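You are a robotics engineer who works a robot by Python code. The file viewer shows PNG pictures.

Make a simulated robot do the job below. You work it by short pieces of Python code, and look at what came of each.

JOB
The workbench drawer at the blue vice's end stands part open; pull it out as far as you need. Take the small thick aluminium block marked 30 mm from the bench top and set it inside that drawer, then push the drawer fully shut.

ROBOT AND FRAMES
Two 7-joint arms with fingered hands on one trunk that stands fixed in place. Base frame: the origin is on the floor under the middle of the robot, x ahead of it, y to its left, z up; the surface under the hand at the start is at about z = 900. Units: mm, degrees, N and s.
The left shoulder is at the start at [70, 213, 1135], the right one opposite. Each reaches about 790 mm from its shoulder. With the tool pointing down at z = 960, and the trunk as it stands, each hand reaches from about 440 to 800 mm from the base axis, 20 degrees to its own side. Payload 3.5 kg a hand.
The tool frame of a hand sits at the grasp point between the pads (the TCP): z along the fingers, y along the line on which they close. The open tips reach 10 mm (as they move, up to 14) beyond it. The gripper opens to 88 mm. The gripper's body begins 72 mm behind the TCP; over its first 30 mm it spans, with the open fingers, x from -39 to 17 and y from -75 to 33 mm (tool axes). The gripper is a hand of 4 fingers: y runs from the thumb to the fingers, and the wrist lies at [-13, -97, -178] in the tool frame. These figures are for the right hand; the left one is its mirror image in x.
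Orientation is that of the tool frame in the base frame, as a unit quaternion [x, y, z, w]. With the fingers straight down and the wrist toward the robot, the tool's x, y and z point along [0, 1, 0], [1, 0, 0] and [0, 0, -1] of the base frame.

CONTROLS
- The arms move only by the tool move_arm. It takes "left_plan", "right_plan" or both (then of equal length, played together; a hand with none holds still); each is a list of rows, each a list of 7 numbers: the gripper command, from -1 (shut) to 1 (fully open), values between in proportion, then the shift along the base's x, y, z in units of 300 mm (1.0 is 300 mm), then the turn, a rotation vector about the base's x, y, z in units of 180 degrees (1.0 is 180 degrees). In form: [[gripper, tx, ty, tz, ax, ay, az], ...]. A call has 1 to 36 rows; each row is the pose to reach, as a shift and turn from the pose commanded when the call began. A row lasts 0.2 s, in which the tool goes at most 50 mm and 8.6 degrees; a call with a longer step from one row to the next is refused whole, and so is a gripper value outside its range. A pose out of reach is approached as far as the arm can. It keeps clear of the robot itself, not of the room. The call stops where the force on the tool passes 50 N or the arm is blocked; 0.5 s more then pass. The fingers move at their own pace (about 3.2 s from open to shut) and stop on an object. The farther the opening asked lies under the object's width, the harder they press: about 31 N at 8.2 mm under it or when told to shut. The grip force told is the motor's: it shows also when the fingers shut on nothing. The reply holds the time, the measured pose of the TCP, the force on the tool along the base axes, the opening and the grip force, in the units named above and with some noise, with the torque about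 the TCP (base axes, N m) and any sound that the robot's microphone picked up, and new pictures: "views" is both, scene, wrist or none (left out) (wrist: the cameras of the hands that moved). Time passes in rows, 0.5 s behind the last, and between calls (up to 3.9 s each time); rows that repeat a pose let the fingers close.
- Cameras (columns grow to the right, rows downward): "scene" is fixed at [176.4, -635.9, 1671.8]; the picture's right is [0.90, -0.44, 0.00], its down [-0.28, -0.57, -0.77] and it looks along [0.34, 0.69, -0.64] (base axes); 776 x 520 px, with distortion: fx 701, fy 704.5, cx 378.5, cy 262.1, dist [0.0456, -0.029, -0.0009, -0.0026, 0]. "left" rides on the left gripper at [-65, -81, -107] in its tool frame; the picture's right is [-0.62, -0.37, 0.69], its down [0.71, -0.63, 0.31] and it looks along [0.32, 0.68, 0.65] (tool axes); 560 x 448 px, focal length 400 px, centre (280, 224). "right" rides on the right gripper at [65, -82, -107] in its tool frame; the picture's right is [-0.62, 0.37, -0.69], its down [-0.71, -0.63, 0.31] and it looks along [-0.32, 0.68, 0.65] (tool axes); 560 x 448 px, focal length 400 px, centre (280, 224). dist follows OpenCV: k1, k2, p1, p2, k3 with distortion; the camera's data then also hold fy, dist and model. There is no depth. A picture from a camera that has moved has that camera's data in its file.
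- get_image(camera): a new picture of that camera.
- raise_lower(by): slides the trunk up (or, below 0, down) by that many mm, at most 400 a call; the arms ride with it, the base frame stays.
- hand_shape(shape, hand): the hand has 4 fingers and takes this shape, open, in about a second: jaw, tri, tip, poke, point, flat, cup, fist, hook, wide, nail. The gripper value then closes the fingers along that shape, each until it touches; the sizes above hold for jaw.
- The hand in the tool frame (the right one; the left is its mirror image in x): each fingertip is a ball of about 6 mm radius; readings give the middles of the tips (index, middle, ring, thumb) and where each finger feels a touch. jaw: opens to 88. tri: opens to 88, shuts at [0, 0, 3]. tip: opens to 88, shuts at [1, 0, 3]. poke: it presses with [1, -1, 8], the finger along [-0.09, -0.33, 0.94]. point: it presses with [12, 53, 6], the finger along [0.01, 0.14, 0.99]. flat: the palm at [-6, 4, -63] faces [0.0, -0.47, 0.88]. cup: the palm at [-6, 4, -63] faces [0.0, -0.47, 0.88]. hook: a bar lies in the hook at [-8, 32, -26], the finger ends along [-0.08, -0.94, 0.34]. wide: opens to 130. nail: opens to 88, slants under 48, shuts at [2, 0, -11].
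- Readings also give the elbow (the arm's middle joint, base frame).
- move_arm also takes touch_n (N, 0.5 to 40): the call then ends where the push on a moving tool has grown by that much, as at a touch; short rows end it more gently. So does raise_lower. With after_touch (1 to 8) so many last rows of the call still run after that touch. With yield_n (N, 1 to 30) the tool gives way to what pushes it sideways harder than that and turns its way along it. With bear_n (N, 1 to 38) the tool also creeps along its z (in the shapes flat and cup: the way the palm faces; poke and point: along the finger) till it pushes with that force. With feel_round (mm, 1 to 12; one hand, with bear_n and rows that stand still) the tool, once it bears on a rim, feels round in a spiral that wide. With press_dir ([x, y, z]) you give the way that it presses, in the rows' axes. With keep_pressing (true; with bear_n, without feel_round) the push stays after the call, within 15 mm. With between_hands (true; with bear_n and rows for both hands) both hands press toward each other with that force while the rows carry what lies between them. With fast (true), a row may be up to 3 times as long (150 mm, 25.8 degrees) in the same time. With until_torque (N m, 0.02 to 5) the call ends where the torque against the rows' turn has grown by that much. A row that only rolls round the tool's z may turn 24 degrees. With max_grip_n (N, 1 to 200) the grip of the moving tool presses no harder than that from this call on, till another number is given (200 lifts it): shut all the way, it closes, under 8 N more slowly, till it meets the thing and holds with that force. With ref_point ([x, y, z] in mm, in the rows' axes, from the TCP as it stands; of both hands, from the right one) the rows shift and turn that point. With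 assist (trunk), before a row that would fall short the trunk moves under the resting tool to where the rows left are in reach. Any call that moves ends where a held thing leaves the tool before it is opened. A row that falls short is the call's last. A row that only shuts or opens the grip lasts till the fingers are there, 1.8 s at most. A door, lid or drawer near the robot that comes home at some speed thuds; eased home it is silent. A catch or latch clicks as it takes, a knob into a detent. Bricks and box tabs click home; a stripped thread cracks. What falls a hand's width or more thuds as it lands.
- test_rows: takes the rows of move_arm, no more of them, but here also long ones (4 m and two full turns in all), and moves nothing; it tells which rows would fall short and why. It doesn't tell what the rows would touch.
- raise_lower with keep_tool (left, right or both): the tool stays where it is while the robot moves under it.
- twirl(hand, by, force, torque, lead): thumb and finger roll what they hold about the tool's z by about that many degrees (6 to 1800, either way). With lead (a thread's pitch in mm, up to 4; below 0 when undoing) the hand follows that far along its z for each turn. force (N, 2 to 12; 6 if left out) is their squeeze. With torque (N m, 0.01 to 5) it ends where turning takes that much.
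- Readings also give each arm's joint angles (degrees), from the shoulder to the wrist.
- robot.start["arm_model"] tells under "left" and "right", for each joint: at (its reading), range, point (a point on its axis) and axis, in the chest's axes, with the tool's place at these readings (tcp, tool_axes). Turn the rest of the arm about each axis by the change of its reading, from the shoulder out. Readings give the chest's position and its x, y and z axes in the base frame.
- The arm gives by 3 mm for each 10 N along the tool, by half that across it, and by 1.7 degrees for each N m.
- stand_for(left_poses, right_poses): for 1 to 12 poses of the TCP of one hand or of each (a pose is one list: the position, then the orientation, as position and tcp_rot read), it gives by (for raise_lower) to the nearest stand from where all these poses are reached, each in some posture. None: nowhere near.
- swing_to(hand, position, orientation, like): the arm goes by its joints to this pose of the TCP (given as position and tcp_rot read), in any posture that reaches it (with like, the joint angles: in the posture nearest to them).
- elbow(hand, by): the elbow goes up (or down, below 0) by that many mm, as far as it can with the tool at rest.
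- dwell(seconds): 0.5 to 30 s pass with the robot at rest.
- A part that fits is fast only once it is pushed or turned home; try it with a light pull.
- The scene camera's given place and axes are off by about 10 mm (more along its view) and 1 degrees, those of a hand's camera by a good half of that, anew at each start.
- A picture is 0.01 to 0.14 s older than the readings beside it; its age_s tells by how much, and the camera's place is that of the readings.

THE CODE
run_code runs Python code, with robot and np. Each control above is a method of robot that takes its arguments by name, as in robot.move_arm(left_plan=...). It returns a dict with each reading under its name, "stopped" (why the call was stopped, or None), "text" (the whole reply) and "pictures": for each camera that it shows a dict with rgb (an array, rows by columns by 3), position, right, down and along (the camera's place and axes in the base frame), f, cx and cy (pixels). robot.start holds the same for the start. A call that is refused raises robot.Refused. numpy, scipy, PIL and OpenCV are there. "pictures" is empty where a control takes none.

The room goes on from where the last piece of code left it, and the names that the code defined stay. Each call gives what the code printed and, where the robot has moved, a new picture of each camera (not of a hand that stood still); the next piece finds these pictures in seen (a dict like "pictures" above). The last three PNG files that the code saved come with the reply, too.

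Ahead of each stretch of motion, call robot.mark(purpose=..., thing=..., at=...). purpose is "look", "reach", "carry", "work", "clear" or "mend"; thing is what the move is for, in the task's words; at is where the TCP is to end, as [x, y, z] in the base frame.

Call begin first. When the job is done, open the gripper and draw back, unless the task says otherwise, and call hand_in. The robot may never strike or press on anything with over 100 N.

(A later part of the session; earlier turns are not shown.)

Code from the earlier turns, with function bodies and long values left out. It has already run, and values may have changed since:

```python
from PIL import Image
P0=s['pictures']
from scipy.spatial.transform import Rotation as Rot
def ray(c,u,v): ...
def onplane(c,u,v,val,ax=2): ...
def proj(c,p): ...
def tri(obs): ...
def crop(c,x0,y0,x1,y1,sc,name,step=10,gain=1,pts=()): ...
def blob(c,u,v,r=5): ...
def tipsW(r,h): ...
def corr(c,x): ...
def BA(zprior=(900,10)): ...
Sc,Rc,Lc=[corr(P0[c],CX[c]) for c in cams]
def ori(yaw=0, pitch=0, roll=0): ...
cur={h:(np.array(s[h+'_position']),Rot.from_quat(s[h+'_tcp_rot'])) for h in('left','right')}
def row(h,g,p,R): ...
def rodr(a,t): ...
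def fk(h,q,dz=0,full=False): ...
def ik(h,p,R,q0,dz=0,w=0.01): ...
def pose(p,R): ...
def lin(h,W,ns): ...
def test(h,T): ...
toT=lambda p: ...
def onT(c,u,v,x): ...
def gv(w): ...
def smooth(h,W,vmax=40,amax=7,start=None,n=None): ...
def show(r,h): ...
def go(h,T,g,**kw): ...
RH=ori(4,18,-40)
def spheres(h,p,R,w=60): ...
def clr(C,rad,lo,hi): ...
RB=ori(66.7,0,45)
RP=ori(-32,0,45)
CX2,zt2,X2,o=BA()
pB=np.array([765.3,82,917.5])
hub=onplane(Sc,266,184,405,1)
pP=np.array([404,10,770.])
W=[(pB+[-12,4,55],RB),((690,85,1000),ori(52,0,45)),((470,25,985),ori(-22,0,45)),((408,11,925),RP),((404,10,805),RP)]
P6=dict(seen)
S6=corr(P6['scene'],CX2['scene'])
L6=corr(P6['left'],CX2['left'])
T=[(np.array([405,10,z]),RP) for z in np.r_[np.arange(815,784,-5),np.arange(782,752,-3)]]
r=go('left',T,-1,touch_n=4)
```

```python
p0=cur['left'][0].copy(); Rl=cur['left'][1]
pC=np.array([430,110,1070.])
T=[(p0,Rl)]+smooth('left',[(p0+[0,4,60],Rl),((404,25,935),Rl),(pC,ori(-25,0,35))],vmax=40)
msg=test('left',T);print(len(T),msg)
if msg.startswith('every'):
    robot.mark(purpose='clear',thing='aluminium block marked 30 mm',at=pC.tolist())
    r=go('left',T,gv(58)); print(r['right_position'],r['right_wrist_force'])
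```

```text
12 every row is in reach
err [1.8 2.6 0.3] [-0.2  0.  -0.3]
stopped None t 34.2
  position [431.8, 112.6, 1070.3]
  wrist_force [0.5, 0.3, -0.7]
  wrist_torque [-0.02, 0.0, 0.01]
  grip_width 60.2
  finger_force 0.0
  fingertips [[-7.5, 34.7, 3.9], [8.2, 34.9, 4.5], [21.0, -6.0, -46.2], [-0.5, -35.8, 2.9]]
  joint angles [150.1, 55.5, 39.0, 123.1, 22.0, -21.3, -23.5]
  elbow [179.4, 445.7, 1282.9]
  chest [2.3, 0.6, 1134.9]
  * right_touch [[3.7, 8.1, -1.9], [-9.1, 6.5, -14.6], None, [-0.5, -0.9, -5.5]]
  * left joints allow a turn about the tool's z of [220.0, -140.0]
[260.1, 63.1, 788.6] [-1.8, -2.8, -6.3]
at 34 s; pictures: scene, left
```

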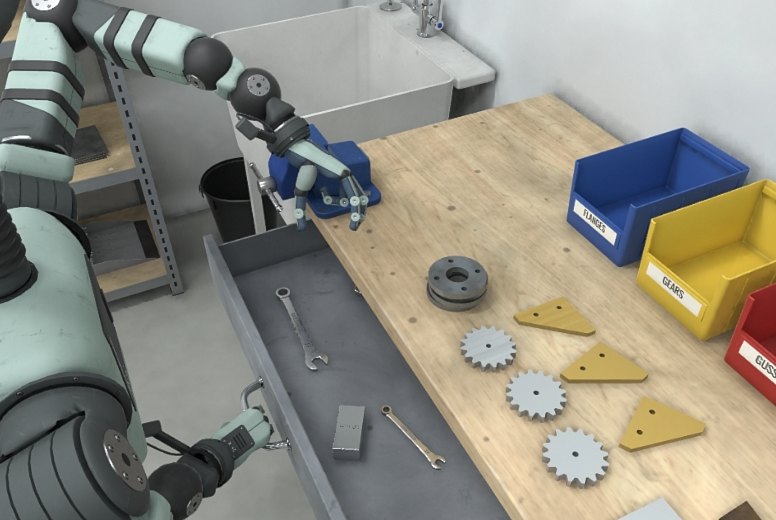

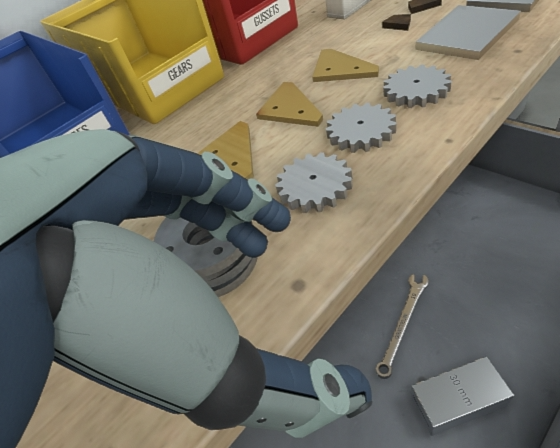

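```python
P7=dict(seen); L7=corr(P7['left'],CX2['left'])
crop(L7,300,0,560,200,4,'a.png',step=20,gain=1.2)
for x in (445,470,490,510,525):
    C,rad=spheres('right',np.array([x,63,791.]),RH,20); print(x,clr(C,rad,[495,-900,860],[1100,490,902]))
T=smooth('right',[((445,63,792),RH)],vmax=18)
print(len(T),test('right',T+[(np.array([x,63,792.]),RH) for x in (470,495,520)]))
```

```text
445 (32, 2)
470 (10, 3)
490 (-2, 3)
510 (-5, 17)
525 (-10, 17)
13 every row is in reach
at 34 s; pictures: scene, a.png
```

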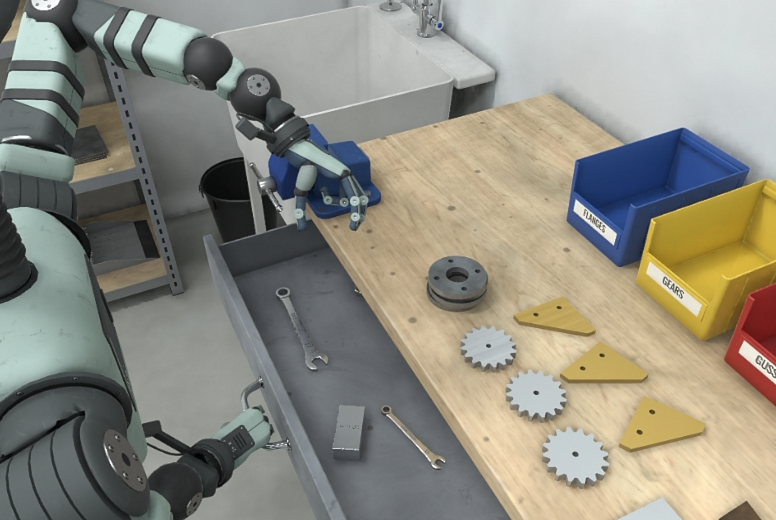

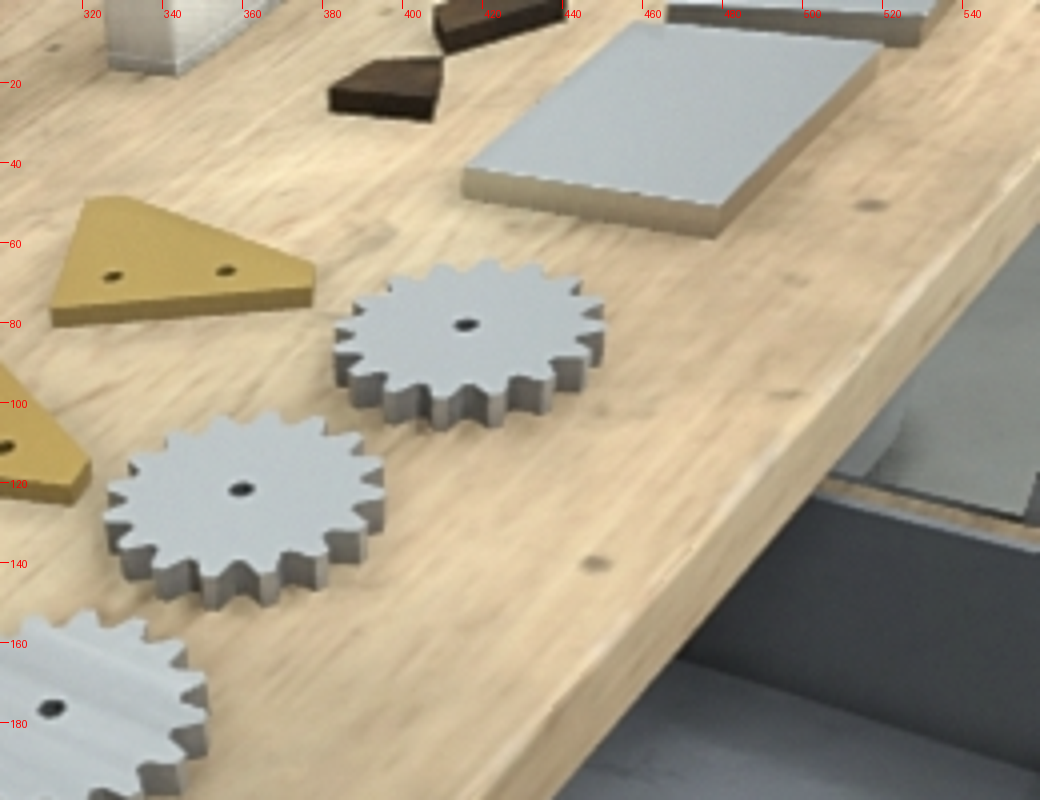

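```python
boff=np.array([-3,0,10.])
def hp(x,a):
    Q=Rot.from_euler('y',-a,degrees=True); b=np.array([x,63,792.])+boff
    return (b-Q.apply(boff),Q*RH)
for x in (470,490,510,525):
    C,rad=spheres('right',*hp(x,22),20); print(x,clr(C,rad,[495,-900,860],[1100,490,902]))
xs=[p[0] for p,_ in smooth('right',[((447,63,792),RH)],vmax=15)]
T=[hp(x,22*np.clip((x-320)/120,0,1)) for x in xs]
msg=test('right',T+[hp(x,22) for x in (470,495,520)]); print(len(T),msg)
if msg.startswith('every'):
    robot.mark(purpose='work',thing='drawer',at=hp(490,22)[0].tolist())
    r=go('right',T,-1)
```

```text
470 (18, 2)
490 (8, 7)
510 (-3, 3)
525 (-3, 3)
15 every row is in reach
err [-3.3  1.2 -6. ] [-0.1  0.3  0.1]
stopped None t 37.6
  position [447.2, 64.2, 787.9]
  wrist_force [-4.0, -4.4, -6.4]
  wrist_torque [0.12, -0.06, -0.03]
  grip_width 0.0
  finger_force 21.9
  fingertips [[3.2, 7.8, 2.5], [-9.2, -6.3, 0.0], [-22.7, 1.2, -0.4], [-0.3, -0.4, 1.1]]
  joint angles [38.1, 26.9, 76.8, 100.6, -53.4, 21.8, -115.3]
  elbow [234.1, -319.3, 916.2]
  chest [3.8, -0.0, 1135.7]
  * right_touch [[3.7, 6.9, -2.4], None, None, [-0.1, -1.4, -4.8]]
  * right joints allow a turn about the tool's z of [80.0, -170.0]
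at 38 s; pictures: scene, right
```

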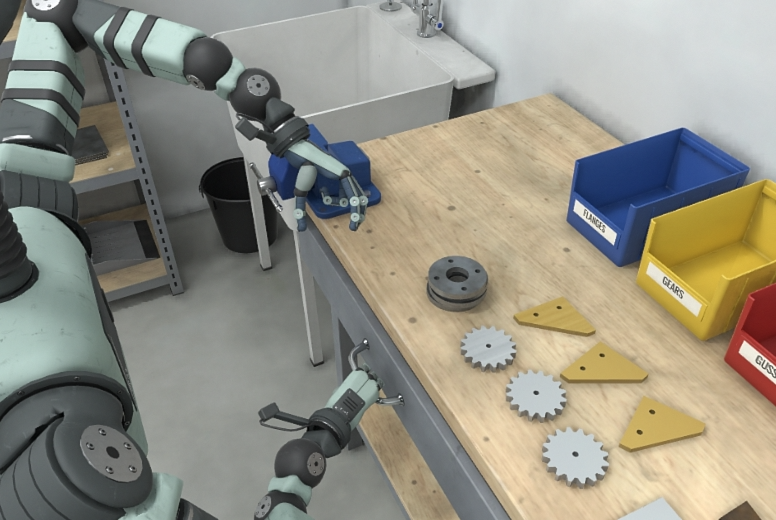

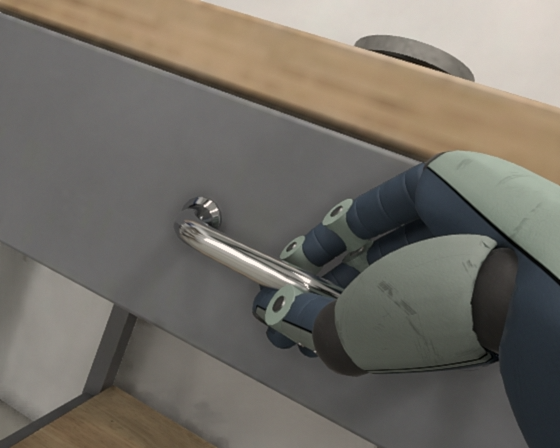

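```python
cur['right']=T[-1]
T=[hp(x,22) for x in np.arange(451,520,4)]
robot.mark(purpose='work',thing='drawer',at=hp(490,22)[0].tolist())
r=go('right',T,-1,touch_n=10); print(r['text'])
```

```text
err [-4.8  1.3 -6.5] [-0.   0.5  0.4]
stopped None t 41.7
  position [517.7, 64.3, 787.4]
  wrist_force [-5.0, -3.4, -5.9]
  wrist_torque [0.09, -0.08, -0.07]
  grip_width 0.0
  finger_force 22.0
  fingertips [[3.2, 7.8, 2.5], [-9.2, -6.3, 0.0], [-22.7, 1.2, -0.4], [-0.5, -0.9, -0.1]]
  joint angles [44.0, 24.5, 81.1, 89.0, -42.1, 19.5, -102.3]
  elbow [262.5, -308.2, 930.7]
  chest [3.7, -0.2, 1135.6]
  * right_touch [[2.2, 6.4, -1.7], None, None, [-0.2, -1.4, -4.4]]
  * right joints allow a turn about the tool's z of [120.0, -180.0]
  * heard click
clock: 41.7
left_position: [431.3, 112.5, 1070.4]
left_tcp_rot: [0.806, 0.51, -0.255, 0.162]
left_wrist_force: [-0.7, 0.6, 0.1]
left_wrist_torque: [-0.03, 0.02, 0.03]
left_grip_width: 60.2
left_finger_force: 0.1
left_shape: tri
left_fingertips: [[-7.5, 34.7, 3.9], [8.2, 34.9, 4.5], [21.0, -6.0, -46.2], [-0.5, -35.8, 2.9]]
left_joint angles: [150.3, 55.7, 39.0, 123.5, 22.1, -21.1, -23.5]
left_elbow: [175.8, 444.3, 1282.9]
right_position: [517.7, 64.3, 787.4]
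right_tcp_rot: [0.518, 0.732, 0.443, -0.012]
right_wrist_force: [-5.0, -3.4, -5.9]
right_wrist_torque: [0.09, -0.08, -0.07]
right_grip_width: 0.0
right_finger_force: 22.0
right_shape: jaw
right_fingertips: [[3.2, 7.8, 2.5], [-9.2, -6.3, 0.0], [-22.7, 1.2, -0.4], [-0.5, -0.9, -0.1]]
right_touch: [[2.2, 6.4, -1.7], -, -, [-0.2, -1.4, -4.4]]
right_joint angles: [44.0, 24.5, 81.1, 89.0, -42.1, 19.5, -102.3]
right_elbow: [262.5, -308.2, 930.7]
right joints allow a turn about the tool's z of: [120.0, -180.0]
trunk travel left (down, up): [-699.0, 141.0]
chest position: [3.7, -0.2, 1135.6]
chest axes: [[1.0, -0.0001, -0.0033], [0.0001, 1.0, -0.0001], [0.0033, 0.0001, 1.0]]
heard: click
at 42 s; pictures: scene, right
```

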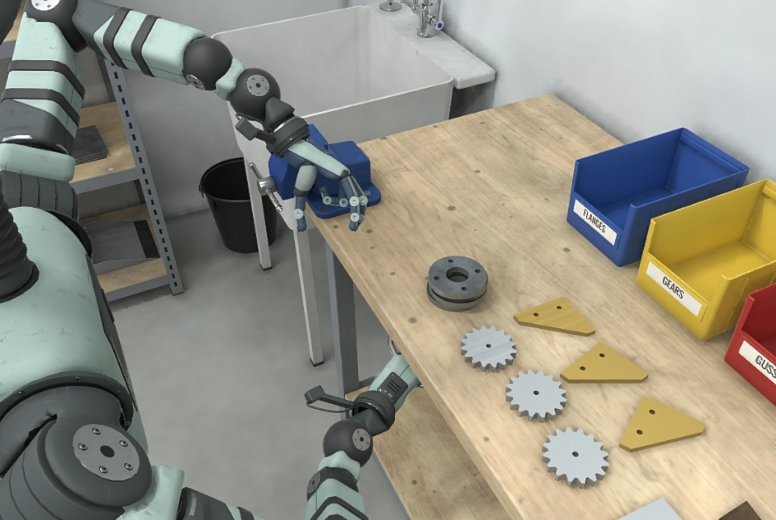

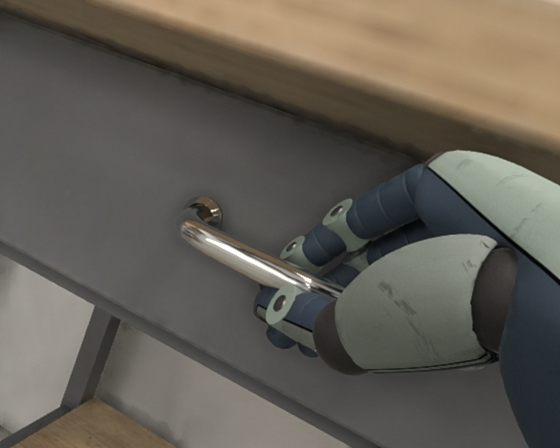

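```python
P8=dict(seen); r8=r
T=[hp(x,22) for x in np.arange(521,536,2)]
robot.mark(purpose='work',thing='drawer',at=[520,64,788])
r=go('right',T,-1,touch_n=8)
```

```text
err [-20.7   1.6  -6.8] [0.1 0.5 0.4]
stopped stopped in row 2 (right hand): the force on the tool changed by as much as was asked; the commanded pose now lies on the row's line, as far along as the tool got t 42.8
  position [517.8, 64.6, 787.1]
  wrist_force [-1.6, -6.6, -2.3]
  wrist_torque [0.1, -0.03, -0.03]
  grip_width 0.0
  finger_force 22.0
  fingertips [[2.5, 6.8, 1.6], [-9.2, -6.3, 0.0], [-22.7, 1.2, -0.4], [-0.5, -0.9, -0.1]]
  joint angles [44.3, 24.5, 80.7, 88.8, -42.2, 19.4, -101.9]
  elbow [264.5, -308.5, 929.2]
  chest [4.1, -0.4, 1135.8]
  * right_touch [None, None, None, [-0.5, 0.7, -3.6]]
  * right joints allow a turn about the tool's z of [120.0, -180.0]
  * stopped in row 2 (right hand) the force on the tool changed by as much as was asked; the commanded pose now lies on the row's line, as far along as the tool got
at 43 s; pictures: scene
```

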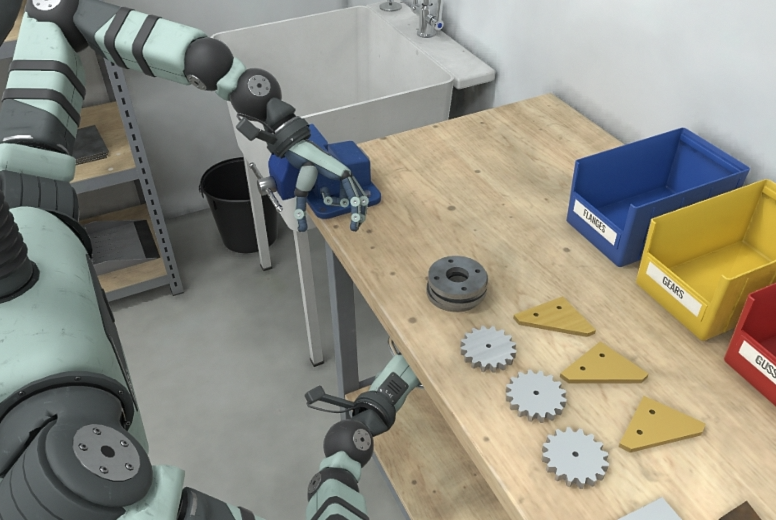

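```python
g=robot.get_image(camera='right'); R9=corr(g['pictures']['right'],CX2['right'])
print('foot',onplane(R9,205,212,115,1),onplane(R9,205,212,801),'bar',onplane(R9,250,264,801),onplane(R9,300,288,801))
print('bench lower edge',[onplane(R9,u,v,496,0) for u,v in [(100,12),(330,90),(540,165)]])
def dense(h,p,R,w):
    C,rad=spheres(h,p,R,w); CC=[C];rr=[rad]
    for f in range(4):
        for j in range(3):
            for t in (.25,.5,.75):
                a=4*f+j; CC.append([C[a]*(1-t)+C[a+1]*t]); rr.append([rad[a]*(1-t)+rad[a+1]*t])
    return np.concatenate(CC),np.concatenate(rr)
def chk(p,R,w,xb=511):
    C,rad=dense('right',np.array(p,float),R,w)
    return 'bar',clr(C,rad+5,[xb,-10,801],[xb,112,801]),'leg',clr(C,rad+5,[xb,-12,801],[xb+40,-8,801]),'front',clr(C,rad,[xb+40,-300,745],[xb+60,400,860]),'top',clr(C,rad,[495,-900,861],[1100,490,902])
Rp=lambda a: Rot.from_euler('y',-a,degrees=True)*RH
plan=[((518,64,789),26,6),((517,64,791),31,12),((516,64,793),36,18),((515,64,795),41,24),((513,64,796),45,30),((510,64,797),48,36),((506,63,798),50,42),((498,61,799),50,48),((482,56,801),50,54),((458,45,806),48,60),((428,25,818),43,66),((400,-5,838),37,72),((385,-35,862),31,78),((380,-55,880),27,84),((378,-62,887),25,88)]
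for p,a,w in plan: print(p,a,w,*chk(p,Rp(a),w))
cur['right']=(np.array([519.5,63,793.9]),hp(0,22)[1])
T=[(np.array(p,float),Rp(a)) for p,a,w in plan]
print(test('right',T))
```

```text
foot [548.2 115.  802.4] [556.  118.6 801. ] bar [501.3  72.7 801. ] [500.4  54.7 801. ]
bench lower edge [array([496. , 152.4, 859.8]), array([496. ,  67.7, 858.9]), array([496. ,   9.3, 857.4])]
(518, 64, 789) 26 6 bar (-1, 22) leg (12, 11) front (6, 9) top (4, 3)
(517, 64, 791) 31 12 bar (0, 21) leg (14, 11) front (6, 8) top (5, 3)
(516, 64, 793) 36 18 bar (1, 0) leg (15, 11) front (5, 8) top (7, 3)
(515, 64, 795) 41 24 bar (3, 0) leg (17, 11) front (5, 8) top (9, 28)
(513, 64, 796) 45 30 bar (5, 0) leg (19, 11) front (6, 8) top (9, 27)
(510, 64, 797) 48 36 bar (8, 0) leg (21, 11) front (9, 8) top (9, 2)
(506, 63, 798) 50 42 bar (11, 0) leg (24, 47) front (12, 8) top (7, 2)
(498, 61, 799) 50 48 bar (12, 4) leg (28, 47) front (19, 8) top (7, 6)
(482, 56, 801) 50 54 bar (13, 8) leg (38, 45) front (34, 8) top (8, 10)
(458, 45, 806) 48 60 bar (27, 8) leg (44, 8) front (56, 8) top (16, 9)
(428, 25, 818) 43 66 bar (54, 8) leg (57, 8) front (82, 8) top (30, 8)
(400, -5, 838) 37 72 bar (84, 8) leg (84, 8) front (106, 8) top (50, 8)
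(385, -35, 862) 31 78 bar (113, 8) leg (112, 8) front (119, 8) top (60, 8)
(380, -55, 880) 27 84 bar (132, 8) leg (132, 8) front (125, 8) top (62, 8)
(378, -62, 887) 25 88 bar (140, 8) leg (139, 8) front (127, 8) top (62, 8)
every row is in reach
at 43 s; pictures: scene
```

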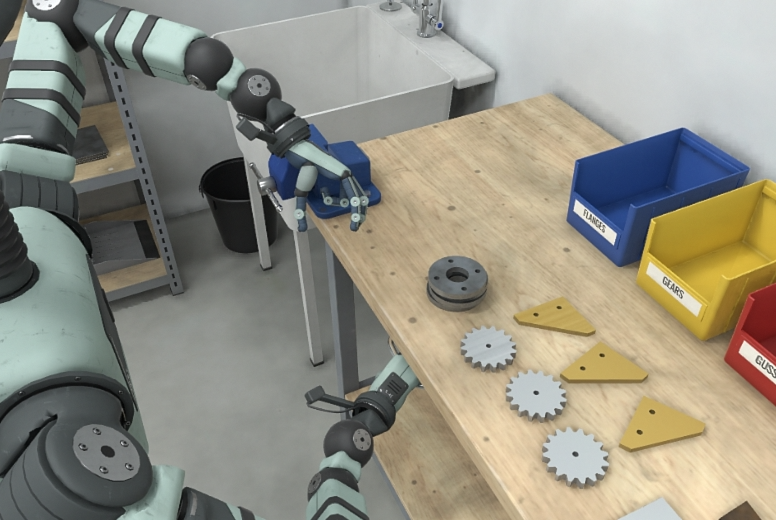

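```python
robot.mark(purpose='clear',thing='drawer handle',at=[378,-62,887])
r=go('right',T[:7],gv(44))
tch=r.get('right_touch')
if not r['stopped'] and r['right_grip_width']>38 and not (tch and any(t is not None for t in tch)) and np.linalg.norm(r['right_wrist_force'])<3 and abs(r['right_position'][2]-798)<4:
    r=go('right',T[7:],[gv(44)]*2+[1]*6)
```

```text
err [ 0.4  2.4 -6.8] [-0.3  0.8  0.3]
stopped None t 45.4
  position [506.4, 65.4, 791.2]
  wrist_force [0.2, 0.0, -0.7]
  wrist_torque [0.0, 0.0, -0.03]
  grip_width 43.7
  finger_force 0.0
  fingertips [[4.8, 28.1, 3.5], [-9.4, 28.5, 3.4], [-23.7, 27.9, 0.1], [0.7, -28.7, 3.0]]
  joint angles [36.9, 14.4, 75.3, 66.7, -67.0, -4.5, -113.0]
  elbow [239.8, -259.4, 897.2]
  chest [2.0, 0.4, 1135.2]
  * right joints allow a turn about the tool's z of [130.0, -150.0]
at 45 s; pictures: scene, right
```

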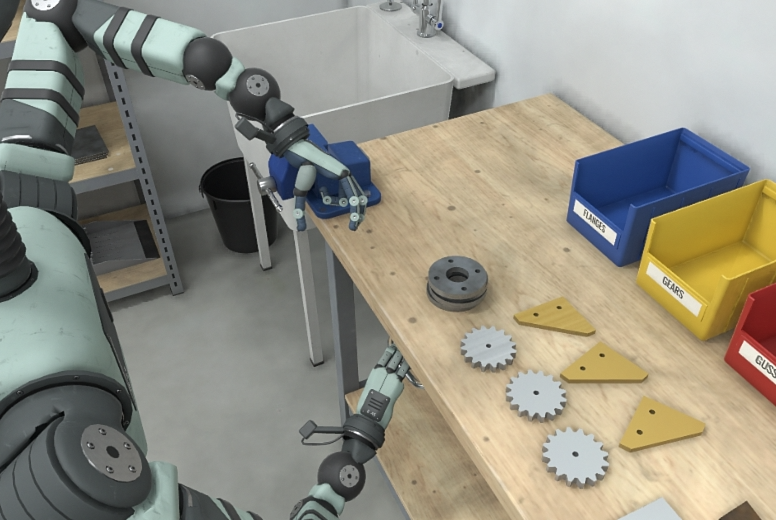

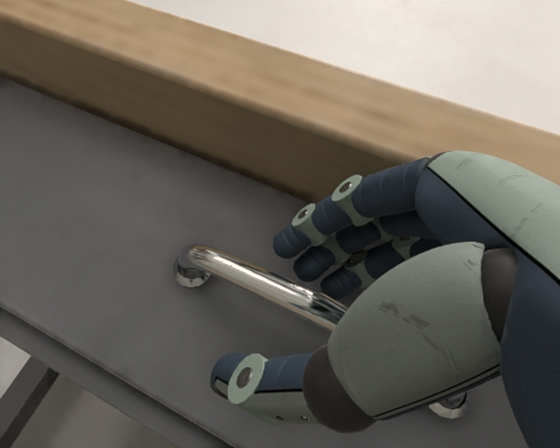

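```python
T2=[(np.array([503,64,797.]),Rp(50))]+[(np.array([495,61,799.]),Rp(50))]+T[8:]
for p,R in T2[:4]: print(chk(p,R,44,508))
msg=test('right',T2);print(msg)
if msg.startswith('every'):
    robot.mark(purpose='clear',thing='drawer handle',at=[378,-62,887])
    r=go('right',T2,[gv(44)]*3+[1]*6)
```

```text
('bar', (11, 0), 'leg', (23, 47), 'front', (12, 8), 'top', (8, 2))
('bar', (10, 4), 'leg', (28, 47), 'front', (20, 8), 'top', (9, 6))
('bar', (9, 8), 'leg', (35, 45), 'front', (33, 8), 'top', (11, 10))
('bar', (22, 8), 'leg', (39, 39), 'front', (56, 8), 'top', (22, 42))
every row is in reach
err [ 1.4 -0.4 -0.1] [ 0.1 -0.4 -0.1]
stopped None t 48.3
  position [379.4, -62.4, 886.9]
  wrist_force [0.0, -0.3, 0.6]
  wrist_torque [0.0, -0.01, 0.06]
  grip_width 82.4
  finger_force 0.0
  fingertips [[5.1, 48.1, 1.9], [-9.2, 49.9, 2.3], [-22.3, 50.4, -0.4], [-0.3, -49.9, 1.1]]
  joint angles [45.2, 56.4, 62.9, 136.3, -63.7, 15.2, -128.0]
  elbow [193.5, -441.9, 994.7]
  chest [1.5, -0.7, 1134.9]
  * right joints allow a turn about the tool's z of [30.0, -100.0]
at 48 s; pictures: scene, right
```

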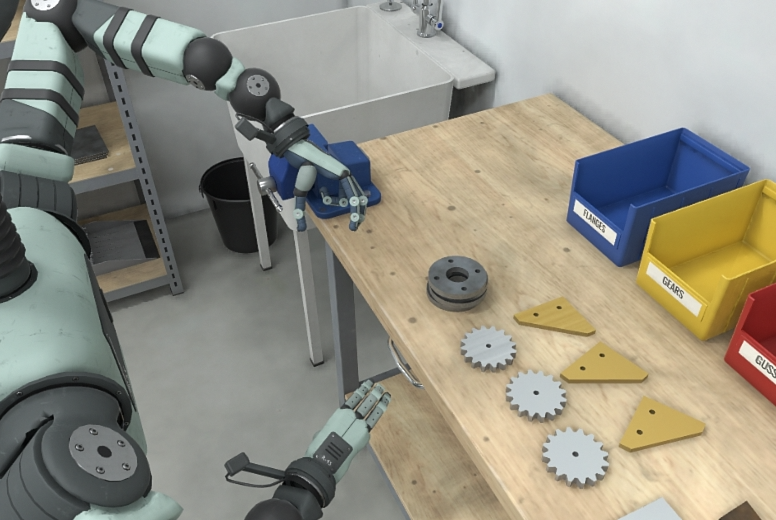

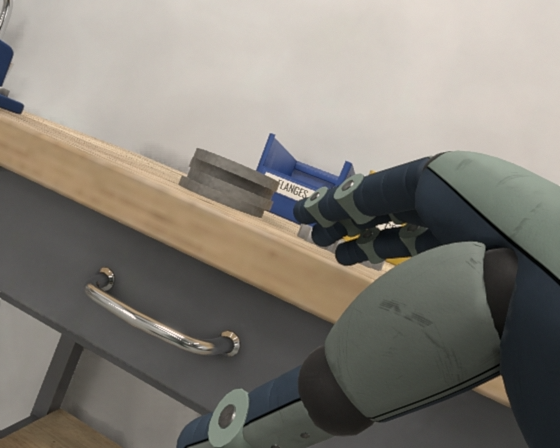

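```python
P9=dict(seen); Rf=corr(P9['right'],CX2['right'])
print('feet',onplane(Rf,107,277,115,1),onplane(Rf,230,343,-13,1))
a=np.hstack([P8['scene']['rgb'][320:400,370:440],P9['scene']['rgb'][320:400,370:440]])
Image.fromarray(a).resize((1120,640),Image.BICUBIC).save('a.png')
Image.fromarray((P0['scene']['rgb']//2+P9['scene']['rgb']//2)).save('b.png')
crop(Rf,0,200,280,448,4,'c.png',gain=1.7,step=40)
```

```text
feet [550.8 115.  800.8] [547.7 -13.  800.6]
at 48 s; pictures: a.png, b.png, c.png
```

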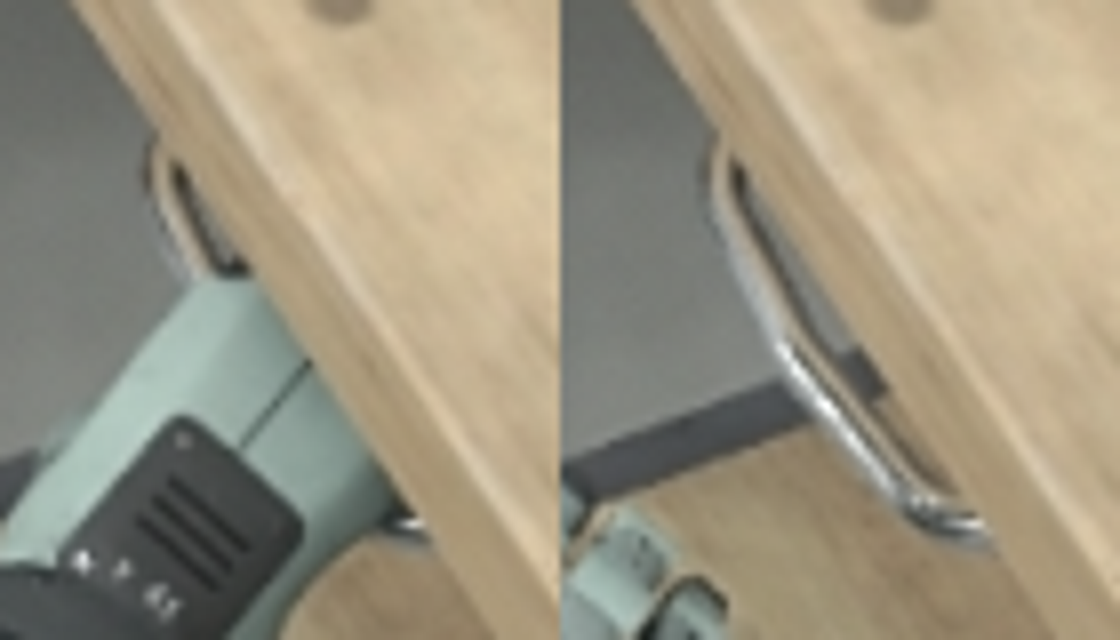

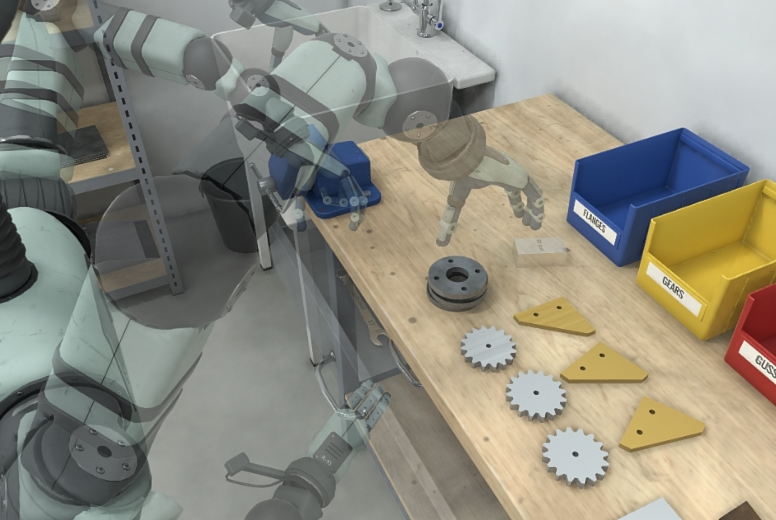

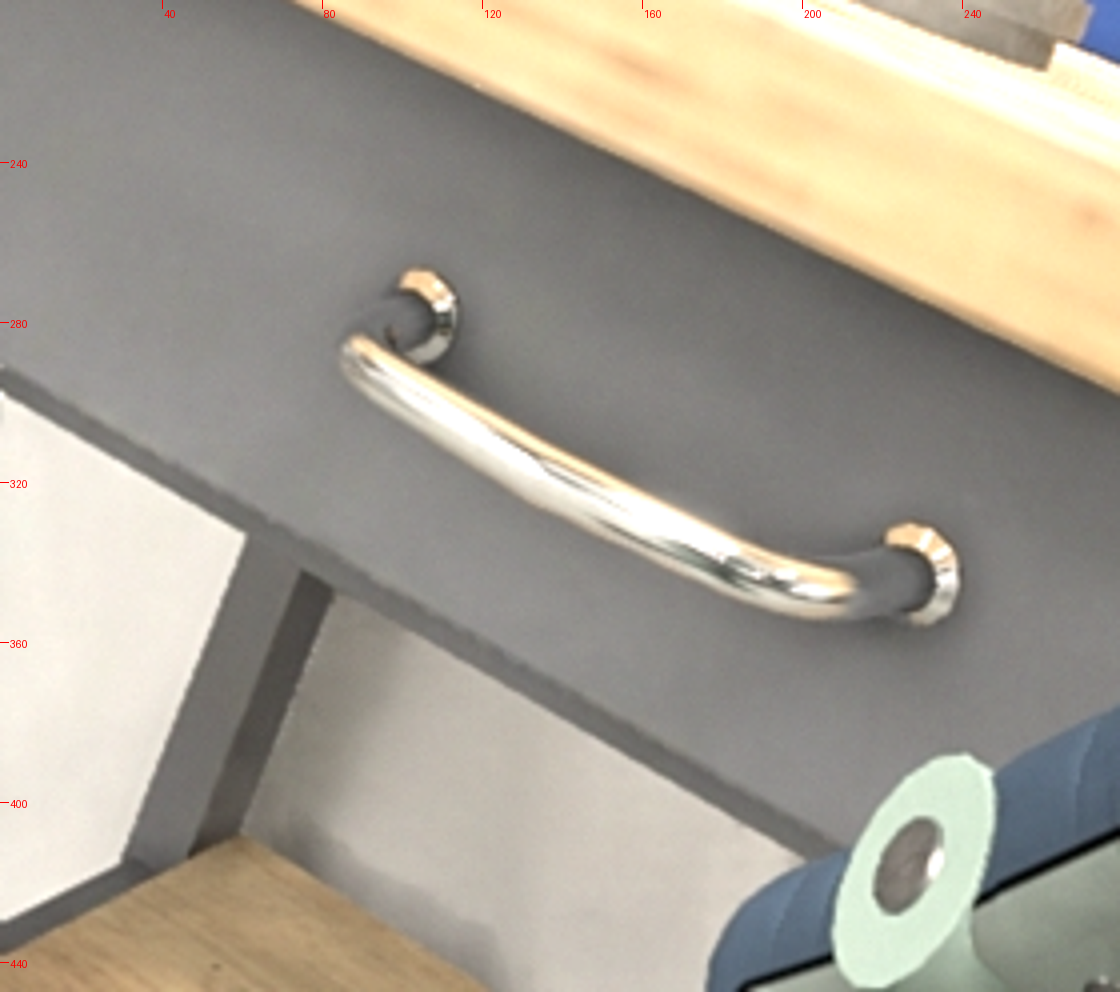

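Request:
hand_in()

```text
Handed in.
```

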